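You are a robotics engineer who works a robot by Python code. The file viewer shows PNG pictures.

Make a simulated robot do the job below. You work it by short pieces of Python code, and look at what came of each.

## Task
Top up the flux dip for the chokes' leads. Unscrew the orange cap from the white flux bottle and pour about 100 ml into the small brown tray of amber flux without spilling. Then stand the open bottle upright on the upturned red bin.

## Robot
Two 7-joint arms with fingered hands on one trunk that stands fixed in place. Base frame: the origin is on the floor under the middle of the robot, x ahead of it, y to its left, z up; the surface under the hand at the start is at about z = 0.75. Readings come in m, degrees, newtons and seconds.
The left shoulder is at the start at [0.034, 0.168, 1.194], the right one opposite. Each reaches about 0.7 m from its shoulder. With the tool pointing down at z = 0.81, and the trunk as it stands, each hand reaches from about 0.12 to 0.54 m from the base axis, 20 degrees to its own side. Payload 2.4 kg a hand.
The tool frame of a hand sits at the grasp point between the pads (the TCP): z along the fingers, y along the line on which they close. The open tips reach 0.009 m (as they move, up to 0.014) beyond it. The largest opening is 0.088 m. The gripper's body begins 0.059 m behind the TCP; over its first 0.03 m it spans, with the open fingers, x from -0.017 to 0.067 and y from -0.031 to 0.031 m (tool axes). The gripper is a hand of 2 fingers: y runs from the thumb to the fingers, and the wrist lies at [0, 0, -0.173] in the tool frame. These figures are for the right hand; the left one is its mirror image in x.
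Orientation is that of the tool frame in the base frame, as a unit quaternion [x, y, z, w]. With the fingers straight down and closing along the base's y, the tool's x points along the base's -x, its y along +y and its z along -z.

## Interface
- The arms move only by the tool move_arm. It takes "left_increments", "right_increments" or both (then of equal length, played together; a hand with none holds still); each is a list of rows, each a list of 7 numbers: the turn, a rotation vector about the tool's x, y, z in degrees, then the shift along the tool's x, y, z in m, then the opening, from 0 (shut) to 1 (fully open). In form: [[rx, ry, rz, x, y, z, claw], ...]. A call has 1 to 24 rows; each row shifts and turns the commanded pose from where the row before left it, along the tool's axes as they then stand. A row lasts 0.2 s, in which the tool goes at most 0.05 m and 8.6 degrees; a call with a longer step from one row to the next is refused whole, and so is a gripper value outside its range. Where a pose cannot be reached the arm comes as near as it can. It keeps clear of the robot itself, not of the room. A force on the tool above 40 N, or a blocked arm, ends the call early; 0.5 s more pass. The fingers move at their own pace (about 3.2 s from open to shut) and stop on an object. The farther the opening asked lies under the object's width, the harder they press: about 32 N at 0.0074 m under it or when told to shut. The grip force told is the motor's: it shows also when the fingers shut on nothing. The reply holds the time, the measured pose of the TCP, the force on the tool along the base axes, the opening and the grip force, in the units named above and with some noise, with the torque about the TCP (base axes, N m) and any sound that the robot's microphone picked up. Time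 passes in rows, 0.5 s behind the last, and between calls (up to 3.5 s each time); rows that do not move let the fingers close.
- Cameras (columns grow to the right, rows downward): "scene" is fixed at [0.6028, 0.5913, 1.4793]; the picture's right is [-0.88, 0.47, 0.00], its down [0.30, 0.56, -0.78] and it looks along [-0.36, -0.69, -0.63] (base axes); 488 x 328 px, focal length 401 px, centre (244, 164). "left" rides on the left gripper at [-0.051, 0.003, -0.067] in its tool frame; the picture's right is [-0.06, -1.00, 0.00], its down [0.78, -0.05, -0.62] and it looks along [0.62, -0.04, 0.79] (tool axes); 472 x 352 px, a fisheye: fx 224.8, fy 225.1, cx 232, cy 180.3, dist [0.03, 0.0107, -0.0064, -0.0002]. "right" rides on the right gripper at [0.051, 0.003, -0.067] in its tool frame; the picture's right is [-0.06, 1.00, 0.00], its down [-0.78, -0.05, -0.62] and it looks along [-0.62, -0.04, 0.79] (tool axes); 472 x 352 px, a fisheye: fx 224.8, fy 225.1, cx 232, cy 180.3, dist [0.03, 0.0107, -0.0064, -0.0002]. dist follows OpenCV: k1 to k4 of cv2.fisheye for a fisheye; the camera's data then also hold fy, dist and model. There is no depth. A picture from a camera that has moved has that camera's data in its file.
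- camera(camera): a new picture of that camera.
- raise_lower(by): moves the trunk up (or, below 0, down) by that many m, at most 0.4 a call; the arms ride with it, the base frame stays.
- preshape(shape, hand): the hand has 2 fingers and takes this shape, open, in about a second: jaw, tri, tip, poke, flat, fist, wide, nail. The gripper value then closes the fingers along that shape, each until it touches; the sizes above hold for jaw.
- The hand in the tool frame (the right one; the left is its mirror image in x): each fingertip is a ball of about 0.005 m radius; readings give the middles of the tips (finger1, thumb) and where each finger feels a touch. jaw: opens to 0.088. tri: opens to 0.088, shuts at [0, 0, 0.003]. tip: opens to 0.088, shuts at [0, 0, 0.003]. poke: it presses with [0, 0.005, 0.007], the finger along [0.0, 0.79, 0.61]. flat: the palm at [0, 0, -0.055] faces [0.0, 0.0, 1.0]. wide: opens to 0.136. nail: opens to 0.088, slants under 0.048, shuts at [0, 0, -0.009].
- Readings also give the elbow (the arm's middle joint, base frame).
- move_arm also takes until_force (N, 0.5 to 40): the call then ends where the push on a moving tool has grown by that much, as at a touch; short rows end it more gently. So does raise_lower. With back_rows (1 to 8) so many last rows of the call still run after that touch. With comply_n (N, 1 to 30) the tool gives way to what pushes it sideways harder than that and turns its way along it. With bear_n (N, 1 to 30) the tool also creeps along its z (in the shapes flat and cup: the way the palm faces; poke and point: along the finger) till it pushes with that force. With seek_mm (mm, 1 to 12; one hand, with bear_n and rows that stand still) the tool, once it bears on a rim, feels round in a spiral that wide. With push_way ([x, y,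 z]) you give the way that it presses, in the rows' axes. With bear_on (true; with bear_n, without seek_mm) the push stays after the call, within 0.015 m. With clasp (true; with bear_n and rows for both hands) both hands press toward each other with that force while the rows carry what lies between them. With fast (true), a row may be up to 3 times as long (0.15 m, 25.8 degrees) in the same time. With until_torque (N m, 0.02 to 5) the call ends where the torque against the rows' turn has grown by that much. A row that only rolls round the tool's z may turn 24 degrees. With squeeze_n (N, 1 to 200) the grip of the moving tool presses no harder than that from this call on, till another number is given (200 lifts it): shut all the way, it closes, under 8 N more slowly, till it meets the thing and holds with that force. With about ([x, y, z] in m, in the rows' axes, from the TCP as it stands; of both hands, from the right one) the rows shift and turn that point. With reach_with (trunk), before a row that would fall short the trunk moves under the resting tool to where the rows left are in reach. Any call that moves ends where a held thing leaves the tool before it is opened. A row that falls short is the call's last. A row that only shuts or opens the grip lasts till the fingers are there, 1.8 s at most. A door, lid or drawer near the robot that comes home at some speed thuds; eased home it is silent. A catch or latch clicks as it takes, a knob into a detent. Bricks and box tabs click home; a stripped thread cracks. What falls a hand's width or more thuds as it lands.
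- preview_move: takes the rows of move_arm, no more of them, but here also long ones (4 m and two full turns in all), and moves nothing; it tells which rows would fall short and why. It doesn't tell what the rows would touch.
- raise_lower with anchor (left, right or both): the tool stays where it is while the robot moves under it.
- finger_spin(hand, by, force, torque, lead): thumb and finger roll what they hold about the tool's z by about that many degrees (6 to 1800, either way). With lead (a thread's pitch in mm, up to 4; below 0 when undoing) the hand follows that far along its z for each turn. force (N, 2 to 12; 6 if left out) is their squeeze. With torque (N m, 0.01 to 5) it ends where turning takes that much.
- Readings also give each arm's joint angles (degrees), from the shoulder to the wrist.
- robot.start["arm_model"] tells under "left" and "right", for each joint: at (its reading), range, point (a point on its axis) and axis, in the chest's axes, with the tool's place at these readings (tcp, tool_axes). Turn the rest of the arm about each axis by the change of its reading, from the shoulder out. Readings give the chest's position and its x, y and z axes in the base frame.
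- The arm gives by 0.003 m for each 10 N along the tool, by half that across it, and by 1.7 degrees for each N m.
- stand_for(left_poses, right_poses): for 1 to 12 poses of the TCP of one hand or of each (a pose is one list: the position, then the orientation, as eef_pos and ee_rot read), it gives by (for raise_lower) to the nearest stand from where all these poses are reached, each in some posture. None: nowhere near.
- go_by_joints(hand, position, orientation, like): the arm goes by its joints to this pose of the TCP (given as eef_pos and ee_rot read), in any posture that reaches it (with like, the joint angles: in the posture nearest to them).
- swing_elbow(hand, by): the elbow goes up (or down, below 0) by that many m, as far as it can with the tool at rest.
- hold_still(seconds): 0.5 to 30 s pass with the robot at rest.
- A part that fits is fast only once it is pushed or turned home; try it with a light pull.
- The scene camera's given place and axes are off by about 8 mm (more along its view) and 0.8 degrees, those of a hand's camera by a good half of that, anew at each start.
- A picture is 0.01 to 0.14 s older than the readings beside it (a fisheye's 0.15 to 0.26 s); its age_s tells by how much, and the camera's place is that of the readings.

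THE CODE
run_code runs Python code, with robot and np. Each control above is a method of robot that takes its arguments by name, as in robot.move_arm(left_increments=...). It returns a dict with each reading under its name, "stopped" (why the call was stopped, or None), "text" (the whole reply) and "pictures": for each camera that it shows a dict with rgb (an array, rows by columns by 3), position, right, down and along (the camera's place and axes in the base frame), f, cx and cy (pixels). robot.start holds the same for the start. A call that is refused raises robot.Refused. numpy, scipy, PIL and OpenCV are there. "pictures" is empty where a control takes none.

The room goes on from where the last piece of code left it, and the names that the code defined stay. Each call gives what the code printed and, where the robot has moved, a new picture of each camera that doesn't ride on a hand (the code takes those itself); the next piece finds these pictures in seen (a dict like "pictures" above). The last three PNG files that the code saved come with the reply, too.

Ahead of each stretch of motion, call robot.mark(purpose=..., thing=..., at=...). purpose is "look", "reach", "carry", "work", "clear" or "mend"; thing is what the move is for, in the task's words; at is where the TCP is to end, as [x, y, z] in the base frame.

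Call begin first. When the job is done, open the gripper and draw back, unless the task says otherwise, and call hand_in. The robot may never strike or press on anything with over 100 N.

Request:
begin()

```text
The code runs in /workdir/runs/start0.
time: 0.0
left_eef_pos: [0.2855, 0.2527, 1.1925]
left_ee_rot: [-0.001, 1.0, 0.0, 0.0]
left_wrist_force: [-0.3, -1.0, 0.5]
left_wrist_torque: [0.0, 0.0, 0.0]
left_width: 0.0882
left_grasp_force: 0.1
left_shape: jaw
left_fingertips: [[-0.0006, 0.0492, 0.0032], [0.0006, -0.05, 0.0033]]
left_joint angles: [119.9, 71.2, -80.7, 118.4, -64.1, 115.3, -36.2]
left_elbow: [0.1324, 0.4136, 1.2483]
right_eef_pos: [0.3543, -0.0438, 1.1431]
right_ee_rot: [-0.001, 1.0, -0.001, 0.0]
right_wrist_force: [0.2, -0.9, 0.2]
right_wrist_torque: [0.01, 0.01, -0.01]
right_width: 0.0881
right_grasp_force: 0.0
right_shape: jaw
right_fingertips: [[0.0004, 0.0488, 0.0046], [0.0001, -0.0496, 0.0034]]
right_joint angles: [93.5, 25.5, -64.0, 104.5, 97.2, -115.2, -9.3]
right_elbow: [0.2887, -0.2633, 1.2092]
trunk travel left (down, up): [-0.424, 0.426]
chest position: [0.0175, 0.0011, 1.1947]
chest axes: [[0.9984, -0.0003, -0.0571], [0.0002, 1.0, -0.001], [0.0571, 0.0009, 0.9984]]
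at 0 s; pictures: scene
```

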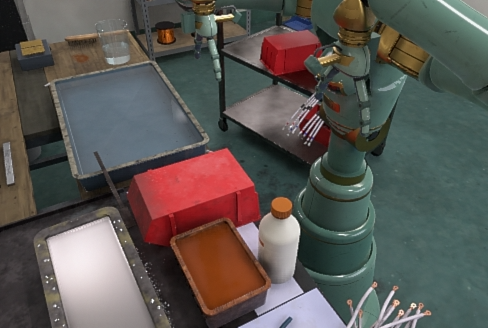

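```python
from PIL import Image
import json
print({k:v for k,v in robot.start.items() if k not in('pictures','text')})
def up(p,name,s=3,box=None):
    im=Image.fromarray(p['rgb'])
    if box: im=im.crop(box)
    im=im.resize((im.width*s,im.height*s),Image.LANCZOS); im.save(name)
P0={}
for c in ['scene','left','right']:
    r=robot.camera(camera=c); p=r['pictures'][c]; P0[c]=p
    print(c,{k:v for k,v in p.items() if k!='rgb'})
    up(p,c+'.png')
```

```text
{'stopped': None, 'time': 0.0, 'left_eef_pos': [0.2855, 0.2527, 1.1925], 'left_ee_rot': [-0.001, 1.0, 0.0, 0.0], 'left_wrist_force': [-0.3, -1.0, 0.5], 'left_wrist_torque': [0.0, 0.0, 0.0], 'left_width': 0.0882, 'left_grasp_force': 0.1, 'left_shape': 'jaw', 'left_fingertips': [[-0.0006, 0.0492, 0.0032], [0.0006, -0.05, 0.0033]], 'left_joint angles': [119.9, 71.2, -80.7, 118.4, -64.1, 115.3, -36.2], 'left_elbow': [0.1324, 0.4136, 1.2483], 'right_eef_pos': [0.3543, -0.0438, 1.1431], 'right_ee_rot': [-0.001, 1.0, -0.001, 0.0], 'right_wrist_force': [0.2, -0.9, 0.2], 'right_wrist_torque': [0.01, 0.01, -0.01], 'right_width': 0.0881, 'right_grasp_force': 0.0, 'right_shape': 'jaw', 'right_fingertips': [[0.0004, 0.0488, 0.0046], [0.0001, -0.0496, 0.0034]], 'right_joint angles': [93.5, 25.5, -64.0, 104.5, 97.2, -115.2, -9.3], 'right_elbow': [0.2887, -0.2633, 1.2092], 'trunk travel left (down, up)': [-0.424, 0.426], 'chest position': [0.0175, 0.0011, 1.1947], 'chest axes': [[0.9984, -0.0003, -0.0571], [0.0002, 1.0, -0.001], [0.0571, 0.0009, 0.9984]], 'arm_model': {'left': {'at': [119.85, 71.21, -80.71, 118.42, -64.12, 115.25, -36.16], 'range': [[-66.0, 170.0], [-23.0, 147.0], [-147.0, 147.0], [2.0, 144.0], [-164.0, 164.0], [-115.0, 115.0], [-172.0, 172.0]], 'point': [[0.0162, 0.1026, 0.0003], [0.0162, 0.1667, 0.0004], [0.0388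, 0.2435, 0.0136], [0.1116, 0.4139, 0.0609], [0.1684, 0.3742, 0.1093], [0.2545, 0.2502, 0.1868], [0.2578, 0.2503, 0.1319]], 'axis': [[0.0001, -1.0, -0.001], [-0.5005, -0.0009, 0.8657], [-0.2788, -0.9465, -0.1621], [0.6262, -0.0512, -0.7779], [-0.5076, 0.7306, -0.4567], [0.8058, 0.5902, 0.0487], [-0.0594, -0.0012, 0.9982]], 'slides': [False, False, False, False, False, False, False], 'tcp': [0.2648, 0.2504, 0.014], 'tool_axes': [[-0.9982, -0.0003, -0.0594], [-0.0003, 1.0, 0.0012], [0.0594, 0.0012, -0.9982]]}, 'right': {'at': [93.5, 25.46, -63.98, 104.51, 97.25, -115.21, -9.3], 'range': [[-66.0, 170.0], [-23.0, 147.0], [-147.0, 147.0], [2.0, 144.0], [-164.0, 164.0], [-115.0, 115.0], [-172.0, 172.0]], 'point': [[0.0162, -0.1049, 0.0001], [0.0162, -0.169, 0.0001], [0.0893, -0.2038, 0.0047], [0.2696, -0.2629, 0.0284], [0.3057, -0.1975, 0.0678], [0.3261, -0.046, 0.1414], [0.3294, -0.0459, 0.0865]], 'axis': [[0.0001, -1.0, -0.001], [0.0641, 0.001, -0.9979], [0.901, -0.4299, 0.0575], [-0.2458, -0.397, 0.8843], [0.1203, 0.8928, 0.4342], [0.9851, -0.1613, 0.0589], [0.0597, 0.0003, -0.9982]], 'slides': [False, False, False, False, False, False, False], 'tcp': [0.3364, -0.0459, -0.0313], 'tool_axes': [[-0.9982, -0.0002, -0.0597], [-0.0002, 1.0, 0.0003], [0.0597, 0.0003, -0.9982]]}}}
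scene {'position': array([0.6028, 0.5913, 1.4793]), 'right': array([-0.8834,  0.4686,  0.    ]), 'down': array([ 0.2951,  0.5564, -0.7767]), 'along': array([-0.3639, -0.6862, -0.6299]), 'f': 401.4, 'cx': 244.0, 'cy': 164.0, 'age_s': 0.093}
left {'position': array([0.3375, 0.2563, 1.2594]), 'right': array([ 0.0619, -0.9981,  0.001 ]), 'down': array([-0.7834, -0.048 ,  0.6197]), 'along': array([-0.6185, -0.0392, -0.7849]), 'f': 224.8, 'cx': 232.0, 'cy': 180.3, 'fy': 225.1, 'dist': array([ 0.03  ,  0.0107, -0.0064, -0.0002]), 'model': 'fisheye', 'age_s': 0.235}
right {'position': array([ 0.3033, -0.0406,  1.2108]), 'right': array([ 0.0626,  0.9981, -0.004 ]), 'down': array([ 0.7848, -0.0468,  0.6179]), 'along': array([ 0.6166, -0.0418, -0.7862]), 'f': 224.8, 'cx': 232.0, 'cy': 180.3, 'fy': 225.1, 'dist': array([ 0.03  ,  0.0107, -0.0064, -0.0002]), 'model': 'fisheye', 'age_s': 0.172}
at 0 s; pictures: scene.png, left.png, right.png
```

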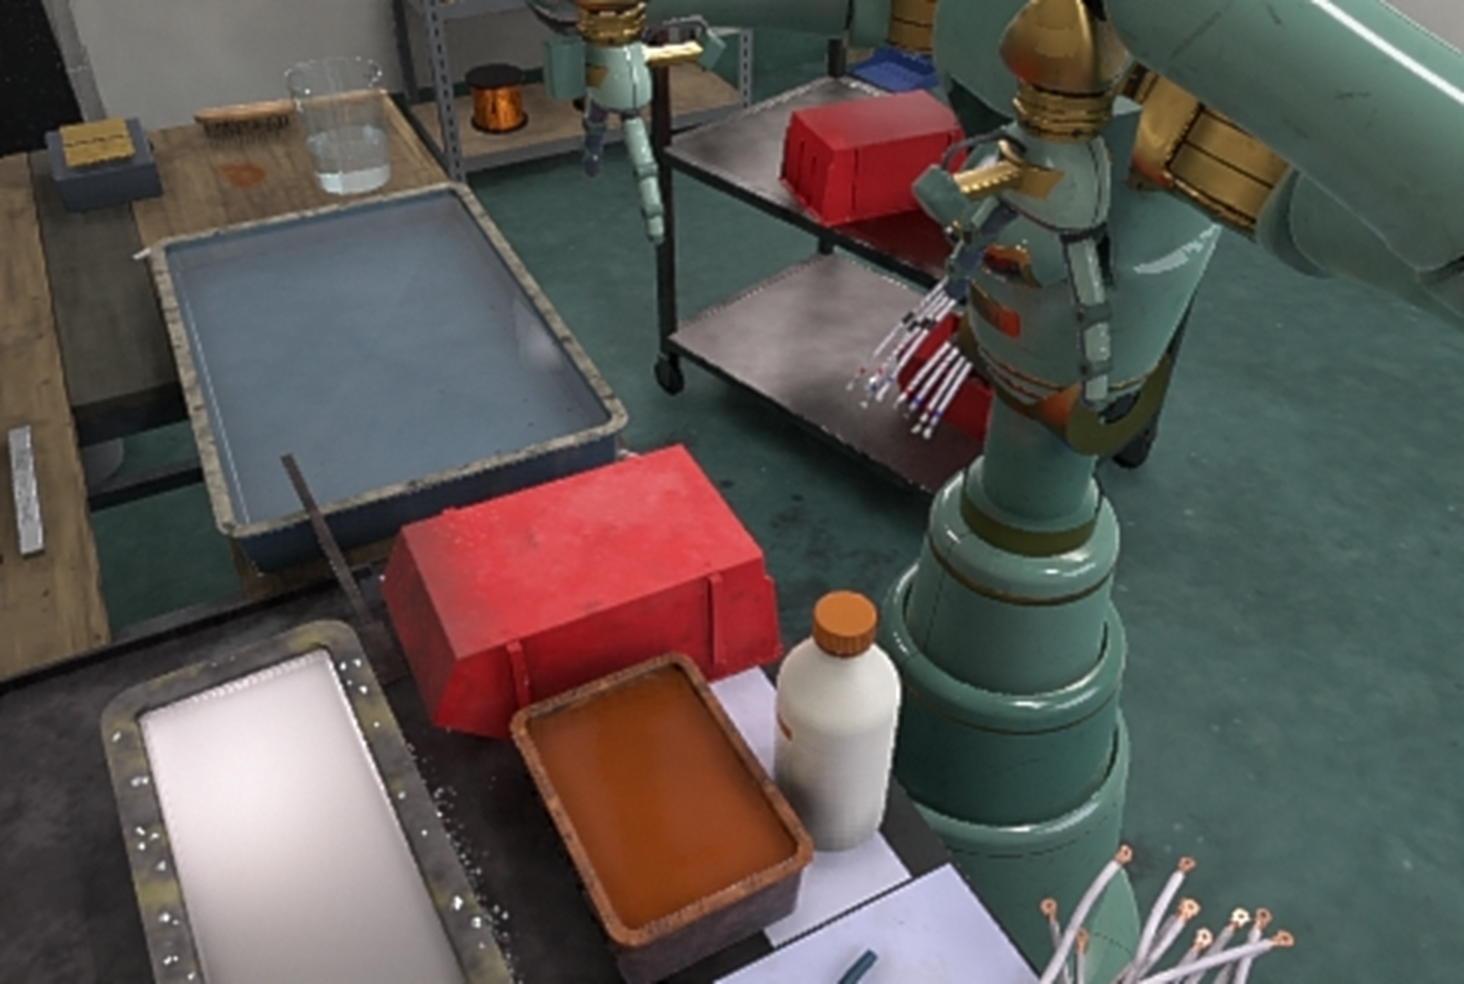

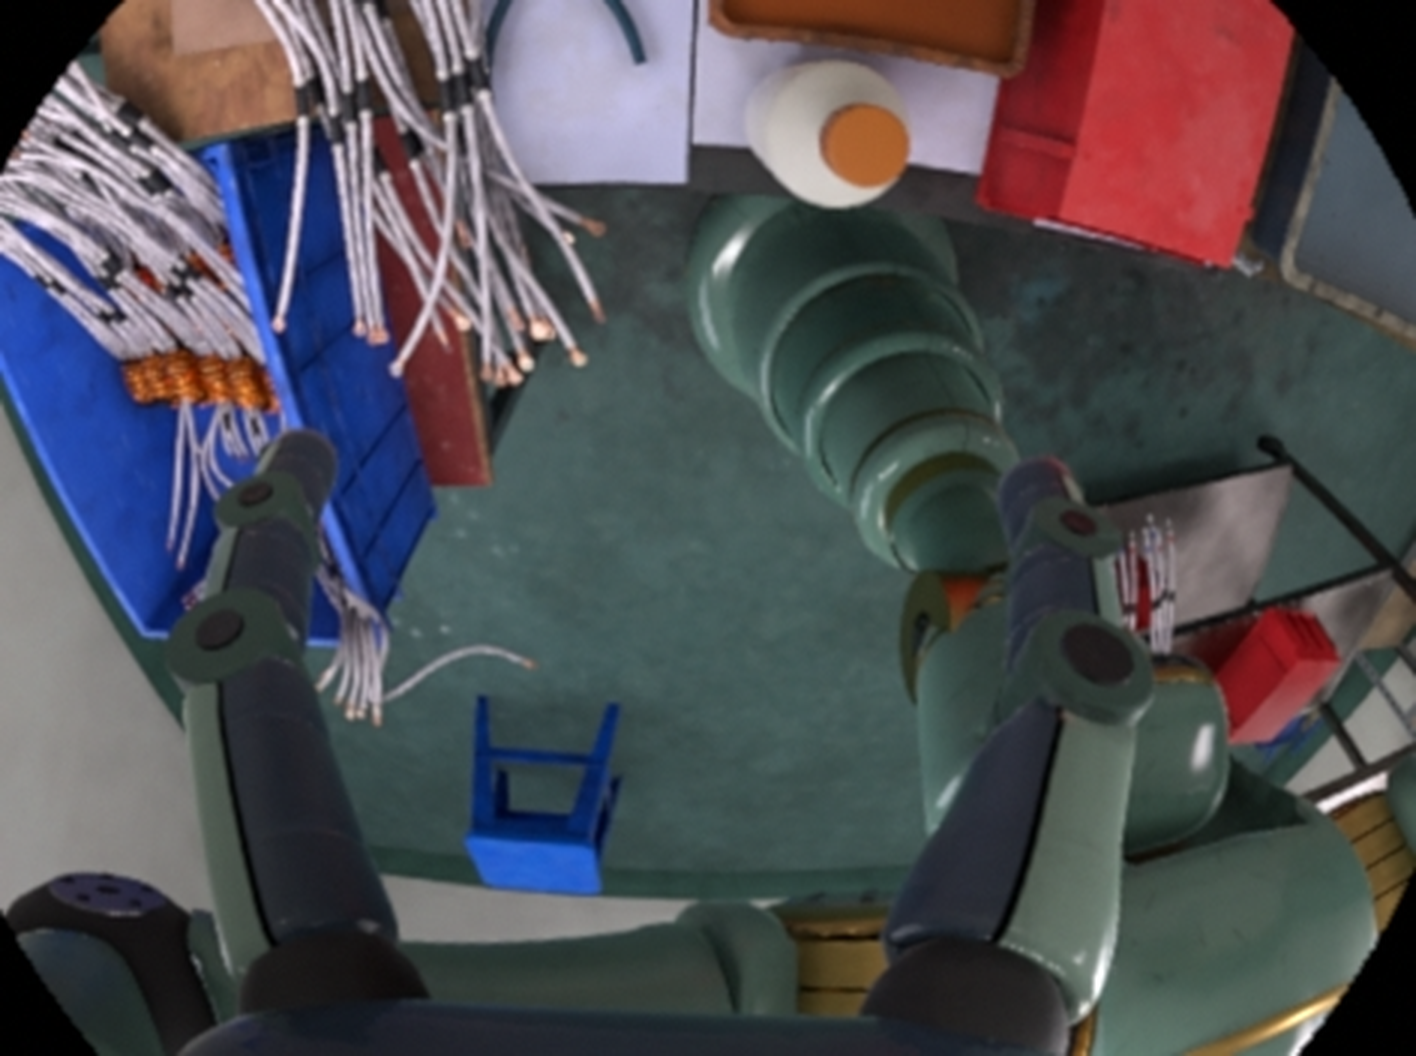

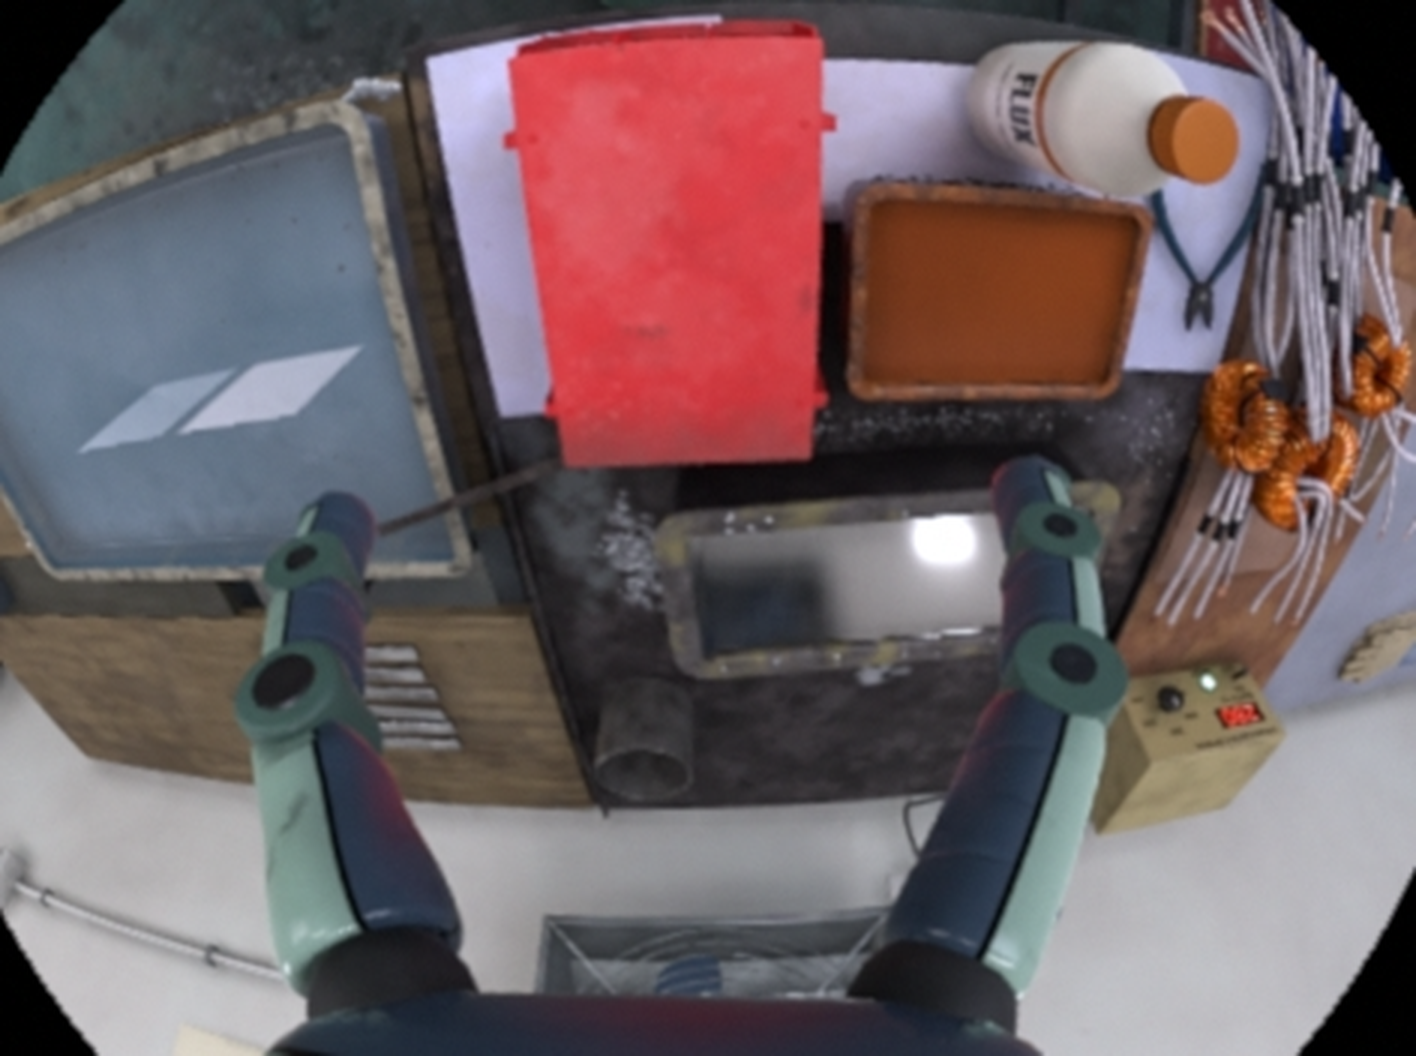

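```python
import cv2
from scipy.spatial.transform import Rotation as Rot
def ray(p,u,v):
    if p.get('model')=='fisheye':
        K=np.array([[p['f'],0,p['cx']],[0,p['fy'],p['cy']],[0,0,1]])
        xd=(u-p['cx'])/p['f']; yd=(v-p['cy'])/p['fy']; td=np.hypot(xd,yd)
        k=p['dist']; t=td
        for _ in range(20):
            t=td/(1+k[0]*t**2+k[1]*t**4+k[2]*t**6+k[3]*t**8)
        s=np.sin(t)/max(td,1e-9)
        d=xd*s*p['right']+yd*s*p['down']+np.cos(t)*p['along']
    else:
        d=(u-p['cx'])/p['f']*p['right']+(v-p['cy'])/p['f']*p['down']+p['along']
    return np.array(p['position']),d/np.linalg.norm(d)
def proj(p,X):
    X=np.atleast_2d(X)-p['position']; x=X@p['right']; y=X@p['down']; z=X@p['along']
    if p.get('model')=='fisheye':
        r=np.hypot(x,y); t=np.arctan2(r,z); k=p['dist']
        td=t*(1+k[0]*t**2+k[1]*t**4+k[2]*t**6+k[3]*t**8)
        return np.c_[p['cx']+p['f']*td*x/r,p['cy']+p['fy']*td*y/r]
    return np.c_[p['cx']+p['f']*x/z,p['cy']+p['f']*y/z]
def tri(*rs):
    A=np.zeros((3,3));b=np.zeros(3)
    for o,d in rs:
        M=np.eye(3)-np.outer(d,d);A+=M;b+=M@o
    X=np.linalg.solve(A,b)
    return X,[np.linalg.norm(np.cross(X-o,d)) for o,d in rs]
def onz(p,u,v,z):
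    o,d=ray(p,u,v); return o+d*(z-o[2])/d[2]
def r3(c,u,v,P=P0): return ray(P[c],u/3-0.33,v/3-0.33)
np.set_printoptions(precision=4,suppress=True)
print('cap top',tri(r3('scene',845,611),r3('left',868,146),r3('right',1201,141)))
up(P0['scene'],'a.png',8,(150,170,320,328))
up(P0['right'],'b.png',7,(260,0,440,150))
up(P0['left'],'c.png',7,(220,0,440,110))
```

```text
cap top (array([0.3097, 0.1704, 0.96  ]), [np.float64(0.012951085272321307), np.float64(0.014534271030678135), np.float64(0.008651503077110184)])
at 0 s; pictures: a.png, b.png, c.png
```

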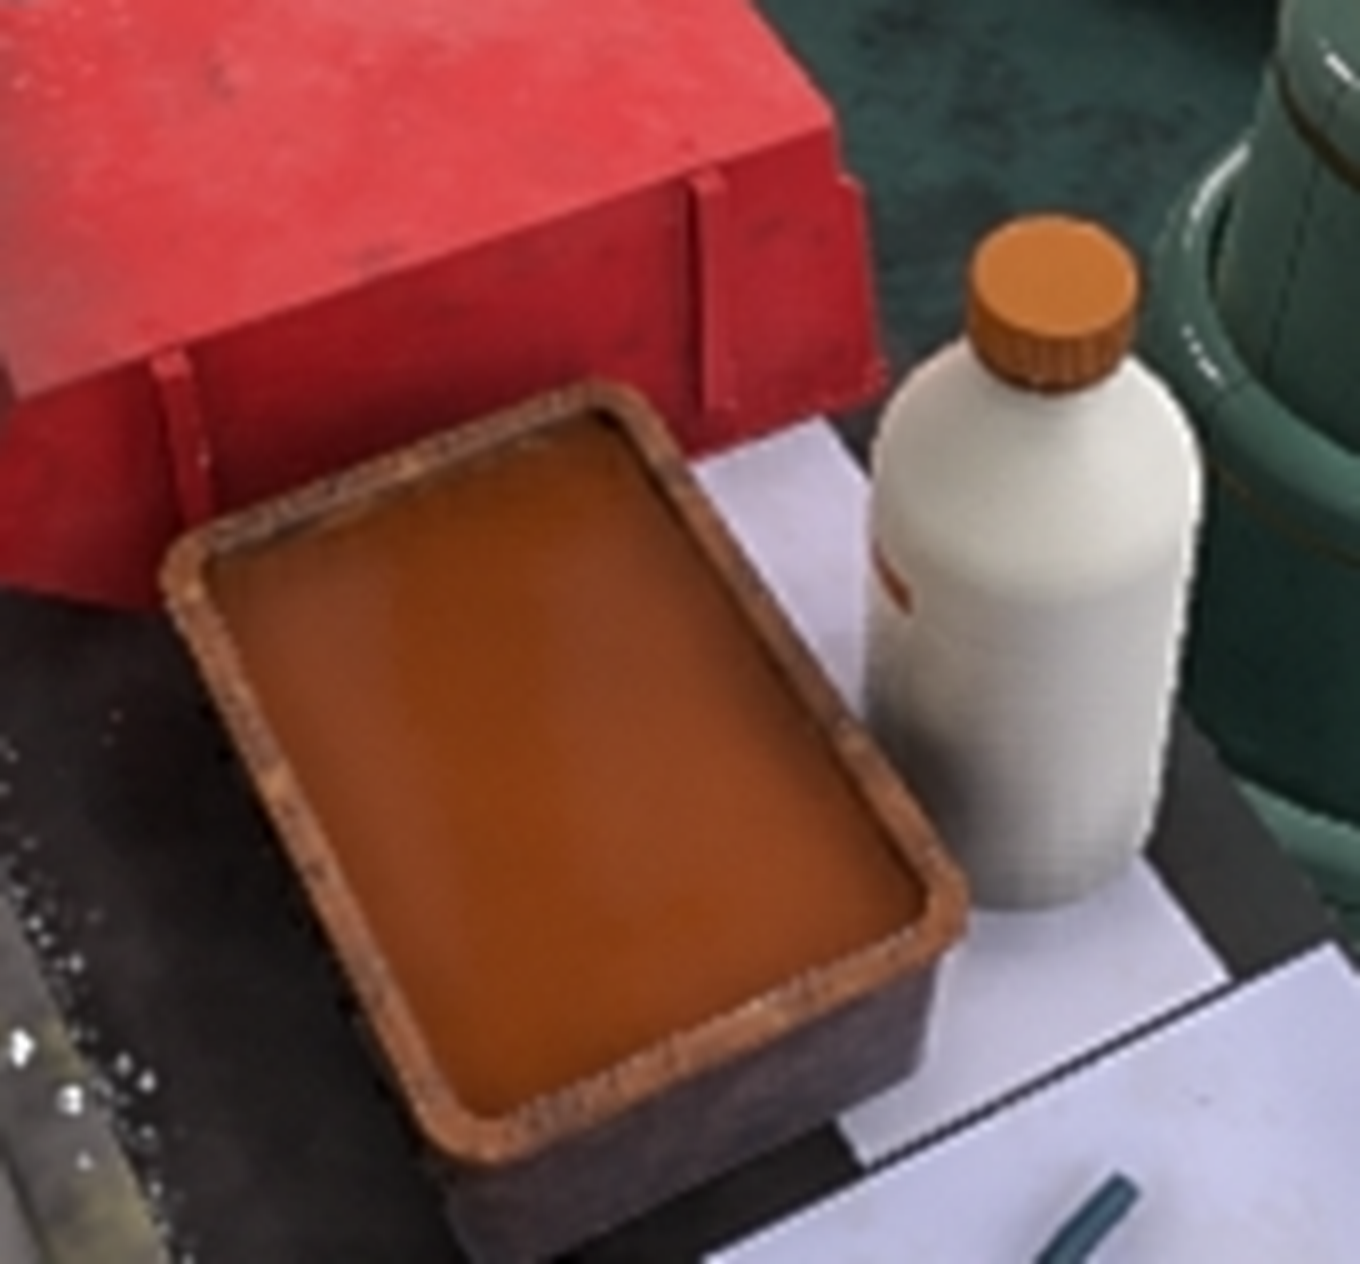

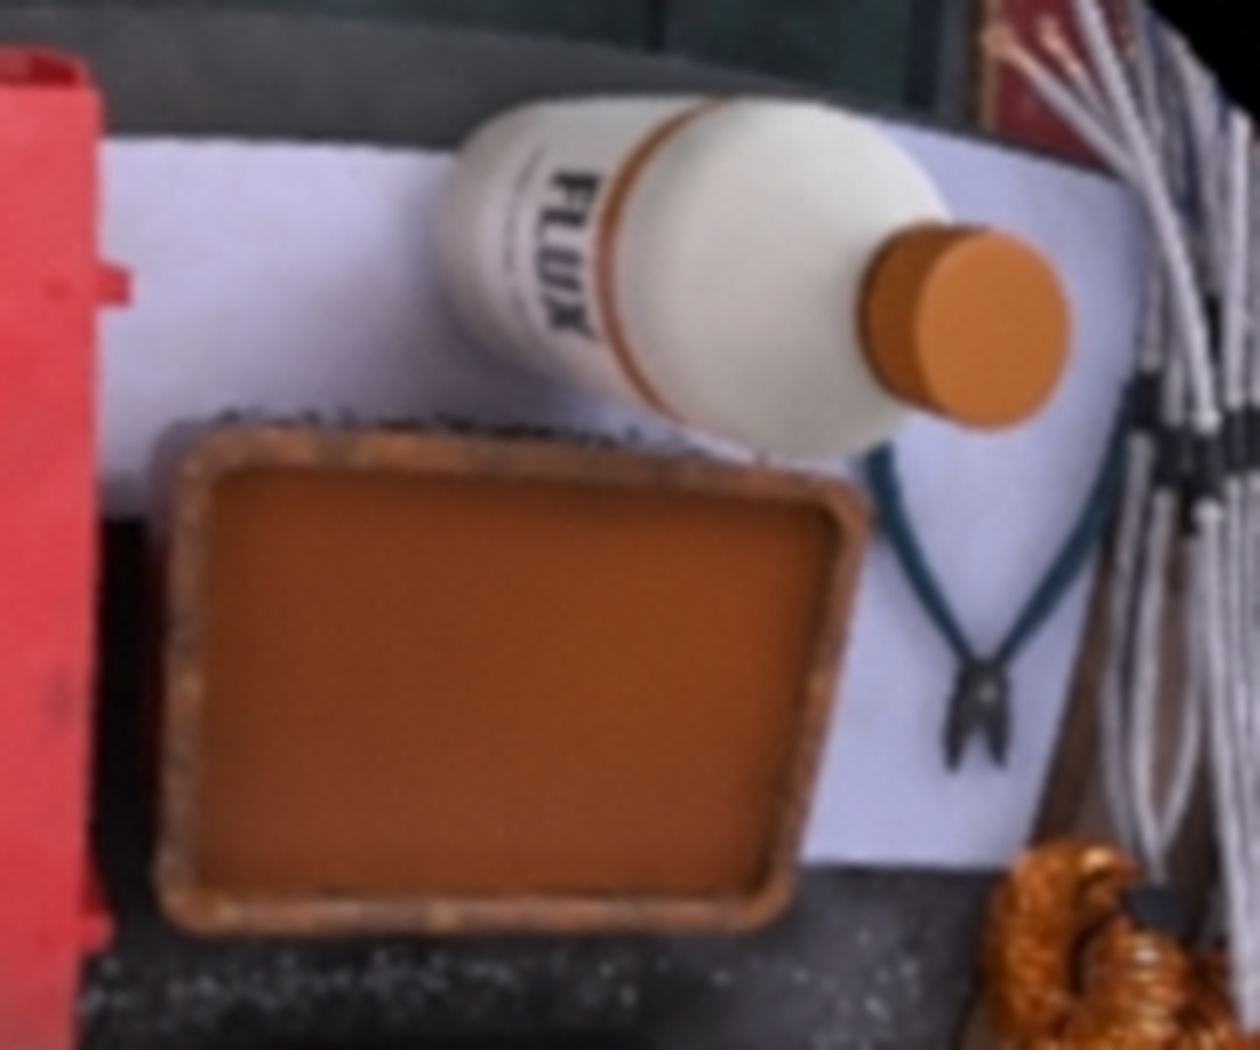

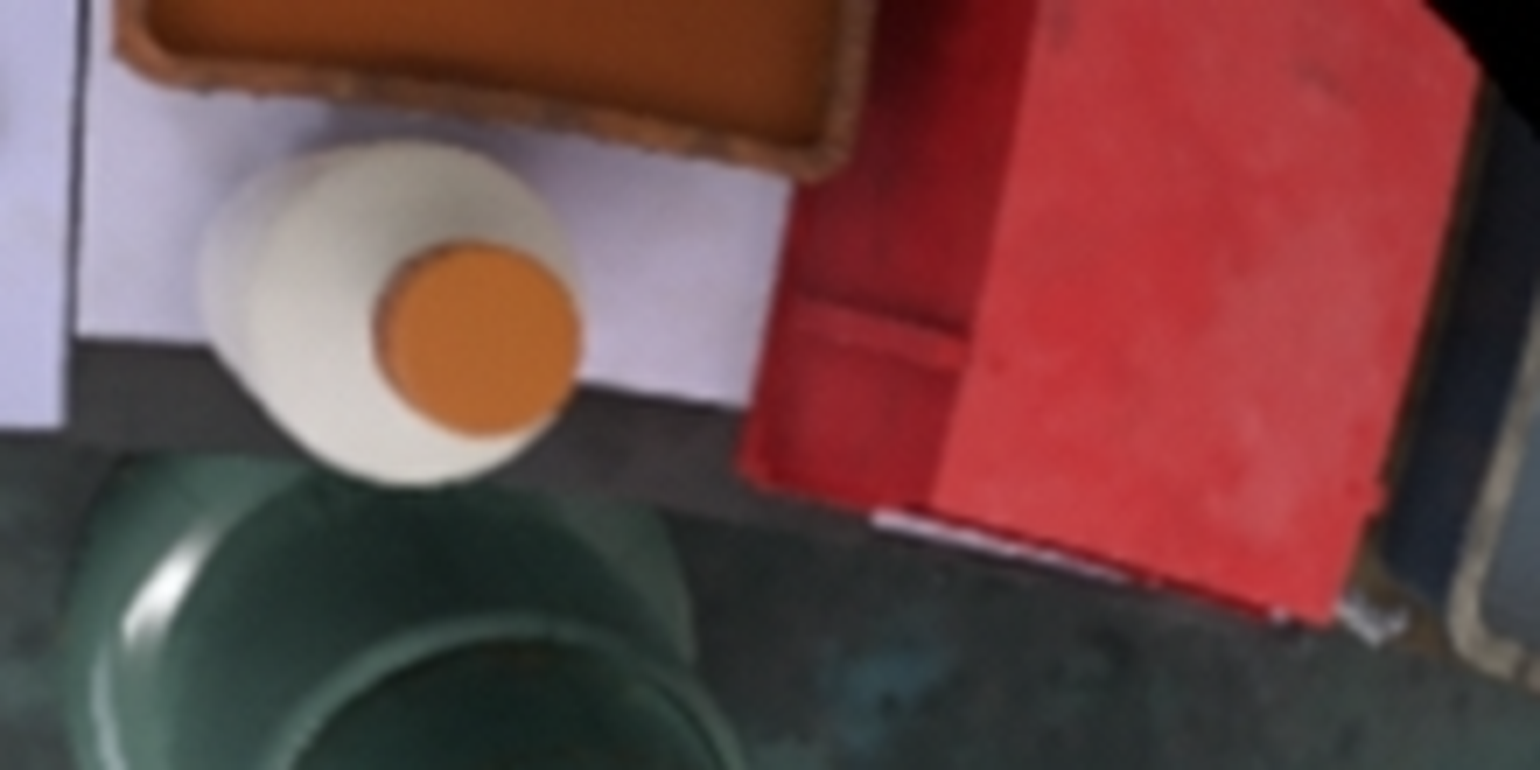

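```python
from scipy.optimize import least_squares
A=lambda x,y:('scene',150+x/8-.5,170+y/8-.5)
B=lambda x,y:('right',260+x/7-.5,y/7-.5)
C=lambda x,y:('left',220+x/7-.5,y/7-.5)
S3=lambda x,y:('scene',x/3-.5,y/3-.5); R3=lambda x,y:('right',x/3-.5,y/3-.5); L3=lambda x,y:('left',x/3-.5,y/3-.5)
obs={'cap':[A(1055,275),B(993,330),C(486,340)],
'bin_nl':[A(832,122),B(98,88),C(932,503)],
'bin_nr':[S3(682,446),R3(512,60),C(1330,625)],
'bin_fl':[A(15,398),R3(812,457)],
'bin_fr':[S3(402,527),R3(564,463)],
'tr_nr':[A(615,383),B(190,440),C(838,172)],
'tr_nl':[A(968,915),B(862,492),C(125,68)],
'tr_fl':[A(462,1158),B(785,922)],
'tr_fr':[A(165,560),B(172,922)],
'pap2':[A(1333,942),C(65,428)],
'pap1':[A(1228,980),C(78,335)],
'plier':[A(1125,1185),L3(641,62)],
'binfoot':[A(886,392),C(742,475)],
'rib1':[A(708,180),B(118,285),C(962,350)],
'rib2':[A(170,358),B(97,930)],
'bigtray_n':[S3(625,420),R3(345,100),L3(1290,282)],
'bigtray_f':[S3(226,532),R3(468,573)],
}
for k,o in obs.items():
    print(k,*tri(*[ray(P0[c],u,v) for c,u,v in o]))
tips=np.array([[0.3543,0.005,1.1385],[0.3543,-0.0934,1.1397],[0.2861,0.3019,1.1893],[0.2849,0.2027,1.1892]])
print(proj(P0['scene'],tips)*3)
up(P0['scene'],'a.png',10,(170,0,260,100))
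up(P0['scene'],'b.png',10,(300,50,400,150))
for c,s in(('left',1),('right',-1)):
    T=np.array(robot.start[c+'_fingertips']); R=Rot.from_quat(robot.start[c+'_ee_rot'])
    print(c,proj(P0[c],R.apply(T)+robot.start[c+'_eef_pos'])*3)
```

```text
cap [0.3099 0.1714 0.9606] [np.float64(0.012229052567167794), np.float64(0.008124032878790838), np.float64(0.014069029104748686)]
bin_nl [0.2837 0.0227 0.8767] [np.float64(0.01287459891023283), np.float64(0.0075074175442840065), np.float64(0.017178655383669125)]
bin_nr [ 0.2825 -0.1156  0.8866] [np.float64(0.012693807778067856), np.float64(0.007085873016435107), np.float64(0.017129519914742625)]
bin_fl [0.5049 0.0104 0.8817] [np.float64(0.0014435369196204772), np.float64(0.0014435369196205592)]
bin_fr [ 0.4987 -0.1321  0.8869] [np.float64(0.0031674773503426123), np.float64(0.0031674773503425615)]
tr_nr [0.3636 0.0505 0.8397] [np.float64(0.011518660770544671), np.float64(0.008852747207384782), np.float64(0.017475550810853068)]
tr_nl [0.3629 0.2361 0.839 ] [np.float64(0.009683040574573592), np.float64(0.0097324450810263), np.float64(0.015060233941170599)]
tr_fl [0.4842 0.2288 0.84  ] [np.float64(0.001447598447235234), np.float64(0.0014475984472353536)]
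tr_fr [0.4837 0.0423 0.842 ] [np.float64(0.0008184745297848202), np.float64(0.0008184745297849194)]
pap2 [0.2721 0.259  0.8117] [np.float64(0.0016701163414946224), np.float64(0.0016701163414946899)]
pap1 [0.2992 0.2563 0.8116] [np.float64(0.0005176494438436619), np.float64(0.0005176494438437805)]
plier [0.35   0.2905 0.8143] [np.float64(1.1885388909951919e-05), np.float64(1.1885388909920404e-05)]
binfoot [0.2872 0.074  0.8353] [np.float64(0.0010381835852348662), np.float64(0.0010381835852347953)]
rib1 [0.3244 0.0261 0.8771] [np.float64(0.011980409203269468), np.float64(0.0076832647225858), np.float64(0.016486026338372237)]
rib2 [0.4665 0.0151 0.8823] [np.float64(0.0002820419037551912), np.float64(0.00028204190375514854)]
bigtray_n [ 0.2841 -0.2215  0.8475] [np.float64(0.010160229528224096), np.float64(0.0063363682681154086), np.float64(0.01600300974507965)]
bigtray_f [ 0.6166 -0.2385  0.8446] [np.float64(0.006725528209022253), np.float64(0.006725528209022305)]
[[ 638.01    262.4515]
 [ 574.3939  195.6381]
 [1081.6392  421.0891]
 [ 942.4084  311.4821]]
left [[ 342.2208  502.506 ]
 [1042.9565  542.2737]]
right [[1046.9072  488.9786]
 [ 354.0198  531.3297]]
at 0 s; pictures: a.png, b.png
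```

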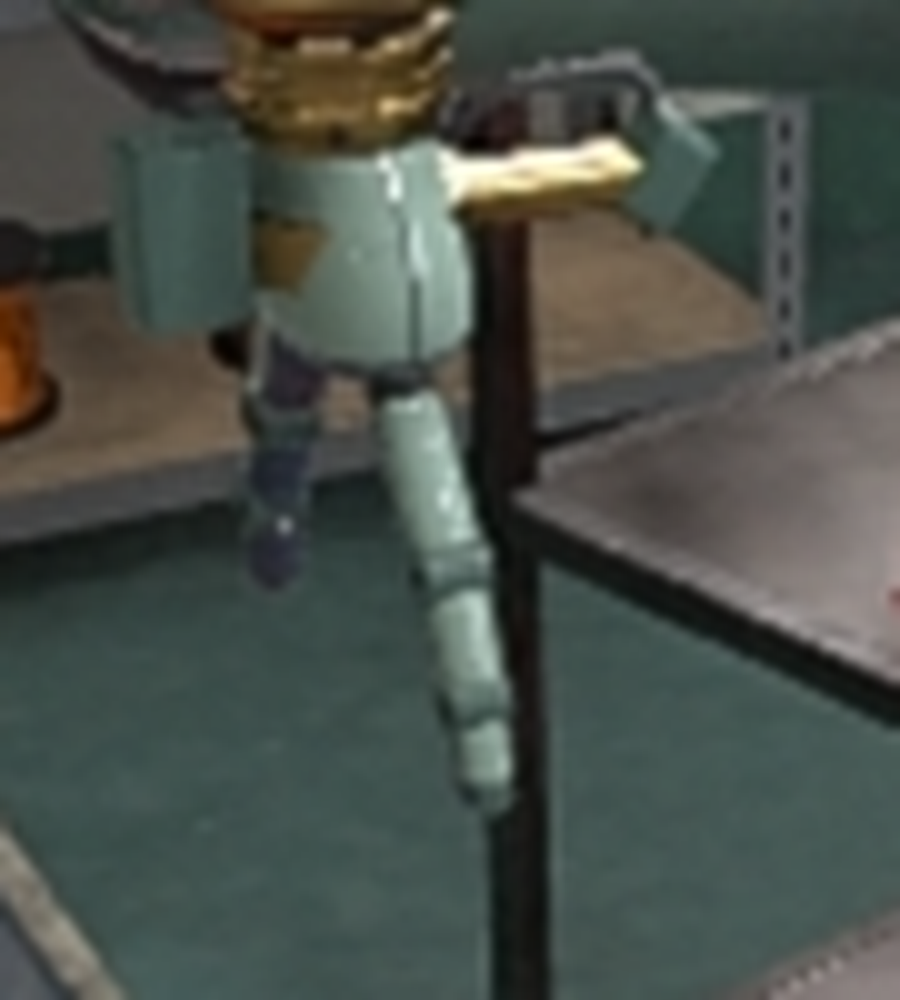

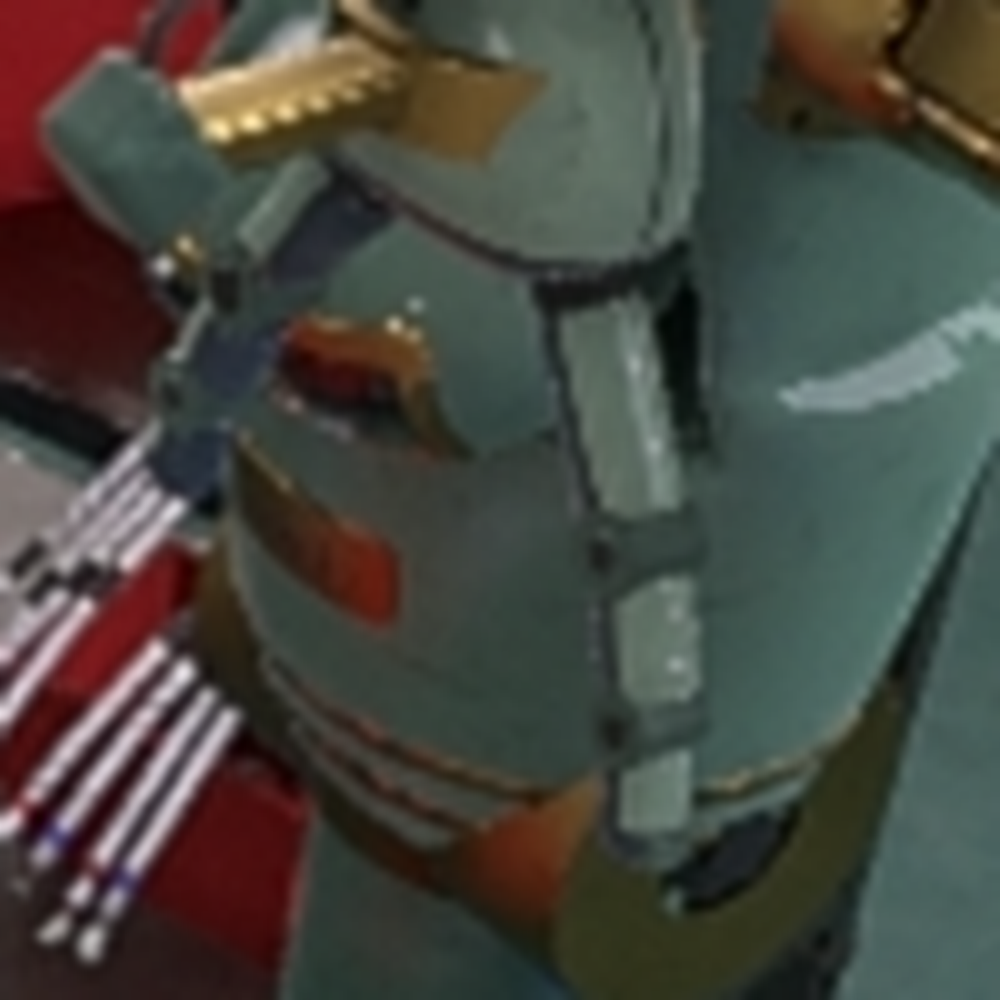

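```python
st=robot.start
def tipsw(rd,h):
    return Rot.from_quat(rd[h+'_ee_rot']).apply(np.array(rd[h+'_fingertips']))+rd[h+'_eef_pos']
tl,tr_=tipsw(st,'left'),tipsw(st,'right')
known=[(tr_[0],('scene',218.0,78.0),0.7),(tr_[1],('scene',196.9,55.8),0.7),(tl[0],('scene',364.7,133.0),0.8),(tl[1],('scene',318.5,96.5),0.8),
(tl[0],L3(303,464),3),(tl[1],L3(1036,495),3),(tr_[0],R3(1030,490),3),(tr_[1],R3(340,526),3)]
def corr(p,x):
    # x: rotvec (camera axes), shift (camera axes)
    M=np.c_[p['right'],p['down'],p['along']]
    M2=M@Rot.from_rotvec(x[:3]).as_matrix()
    q=dict(p); q['right'],q['down'],q['along']=M2.T; q['position']=np.array(p['position'])+M@x[3:6]
    return q
PICS=dict(P0); CAM={'scene':'scene','left':'left','right':'right'}
cams=['scene','left','right']
def BA(obs,known,extra=None):
    names=list(obs)
    X0=[tri(*[ray(PICS[c],u,v) for c,u,v in obs[k]])[0] for k in names]
    def res(x):
        cx={c:x[6*i:6*i+6] for i,c in enumerate(cams)}
        Q={k:corr(p,cx[CAM[k]]) for k,p in PICS.items()}
        r=[]
        for c in cams:
            s=1 if c=='scene' else .6
            r+=list(cx[c][:3]/np.radians(.8*s))+list(cx[c][3:]/(np.array([.008,.008,.012])*s))
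        X={k:x[18+3*i:21+3*i] for i,k in enumerate(names)}
        for k in names:
            for c,u,v in obs[k]: r+=list((proj(Q[c],X[k])[0]-[u,v])/0.8)
        for Xk,(c,u,v),s in known: r+=list((proj(Q[c],Xk)[0]-[u,v])/s)
        if extra: r+=extra(X)
        return np.array(r)
    s=least_squares(res,np.r_[np.zeros(18),np.ravel(X0)],loss='soft_l1')
    cx={c:s.x[6*i:6*i+6] for i,c in enumerate(cams)}
    X={k:s.x[18+3*i:21+3*i] for i,k in enumerate(names)}
    Q={k:corr(p,cx[CAM[k]]) for k,p in PICS.items()}
    for c in cams: print(c,np.degrees(cx[c][:3]),cx[c][3:])
    for k in names: print(k,X[k],[np.round(proj(Q[c],X[k])[0]-[u,v],1).tolist() for c,u,v in obs[k]])
    for Xk,(c,u,v),s in known: print(c,proj(Q[c],Xk)[0]-[u,v])
    return cx,X,Q
def extra(X):
    r=[]
    for g in (['bin_nl','bin_nr','bin_fl','bin_fr'],['tr_nr','tr_nl','tr_fl','tr_fr']):
        z=np.array([X[k][2] for k in g]); r+=list((z-z.mean())/0.0015)
    return r
CX,X,Q=BA(obs,known,extra)
```

```text
scene [-1.2821  0.1936 -0.8322] [-0.0091  0.0012 -0.0119]
left [-0.2208 -0.0682  0.41  ] [0.0047 0.0055 0.0054]
right [-0.1672  0.105  -0.018 ] [ 0.0028  0.0007 -0.0014]
cap [0.3094 0.1736 0.951 ] [[-0.0, 0.6], [0.2, -0.1], [0.4, 0.1]]
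bin_nl [0.2819 0.0217 0.8604] [[0.1, 0.3], [0.2, 0.2], [0.4, 0.5]]
bin_nr [ 0.2798 -0.1267  0.8611] [[-0.7, 0.3], [-0.2, -0.7], [-0.1, -0.4]]
bin_fl [0.519  0.0179 0.8606] [[0.4, 0.2], [-0.2, 0.3]]
bin_fr [ 0.5141 -0.1342  0.8601] [[0.1, -0.3], [0.1, 0.2]]
tr_nr [0.3645 0.0502 0.8219] [[0.0, -0.1], [0.3, 0.3], [0.2, 0.3]]
tr_nl [0.3634 0.2409 0.8226] [[0.2, 0.3], [0.1, -0.2], [0.4, -0.2]]
tr_fl [0.4947 0.2436 0.8236] [[0.1, 0.4], [-0.6, -0.3]]
tr_fr [0.4961 0.0513 0.8218] [[-0.3, -0.5], [0.5, -0.1]]
pap2 [0.2554 0.2517 0.7506] [[-0.1, -0.0], [-0.1, 0.1]]
pap1 [0.2856 0.2489 0.7507] [[0.2, 0.0], [0.1, -0.2]]
plier [0.3427 0.2875 0.7582] [[0.1, 0.0], [0.1, -0.1]]
binfoot [0.2655 0.0317 0.7498] [[-0.1, -0.1], [-0.1, 0.1]]
rib1 [0.3241 0.025  0.8606] [[-0.4, -0.2], [-0.0, 0.2], [-0.4, 0.4]]
rib2 [0.479  0.0225 0.8608] [[0.2, 0.1], [-0.1, 0.2]]
bigtray_n [ 0.2797 -0.2426  0.8141] [[0.6, -0.7], [-0.3, 0.1], [-0.7, -0.9]]
bigtray_f [ 0.6378 -0.246   0.8141] [[-0.0, -0.0], [0.0, -0.0]]
scene [0.184 0.312]
scene [-0.1758 -0.0699]
scene [-0.5547 -0.3132]
scene [ 0.2239 -0.3493]
left [-2.4206 -0.7462]
left [-0.6695  1.0791]
right [-1.5538 -1.9004]
right [0.7973 0.1939]
at 0 s; pictures: none, as the robot has not moved
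```

```python
from PIL import ImageDraw
def overlay(p,name,curves,s=8,box=None):
    box=box or (0,0,p['rgb'].shape[1],p['rgb'].shape[0])
    im=Image.fromarray(p['rgb']).crop(box); im=im.resize((im.width*s,im.height*s),Image.BICUBIC)
    d=ImageDraw.Draw(im)
    cols=['cyan','lime','yellow','magenta','blue','red','white']
    for i,c in enumerate(curves):
        uv=(proj(p,c)+.5-box[:2])*s
        for u,v in uv: d.ellipse([u-1.2,v-1.2,u+1.2,v+1.2],fill=cols[i%7])
    im.save(name)
def circ(c,r,n=60,R=None):
    t=np.linspace(0,2*np.pi,n,endpoint=False); P=np.c_[r*np.cos(t),r*np.sin(t),0*t]
    if R is not None: P=R.apply(P)
    return P+c
bx,by=0.3094,0.1736
cv=[circ([bx,by,z],r) for z,r in[(0.951,0.019),(0.932,0.019),(0.89,0.038),(0.75,0.038),(0.86,0.038)]]
overlay(Q['scene'],'a.png',cv,12,(245,185,315,295))
overlay(Q['right'],'b.png',cv,12,(310,0,425,80))
overlay(Q['left'],'c.png',cv,12,(235,5,320,80))
```

```text
at 0 s; pictures: a.png, b.png, c.png
```

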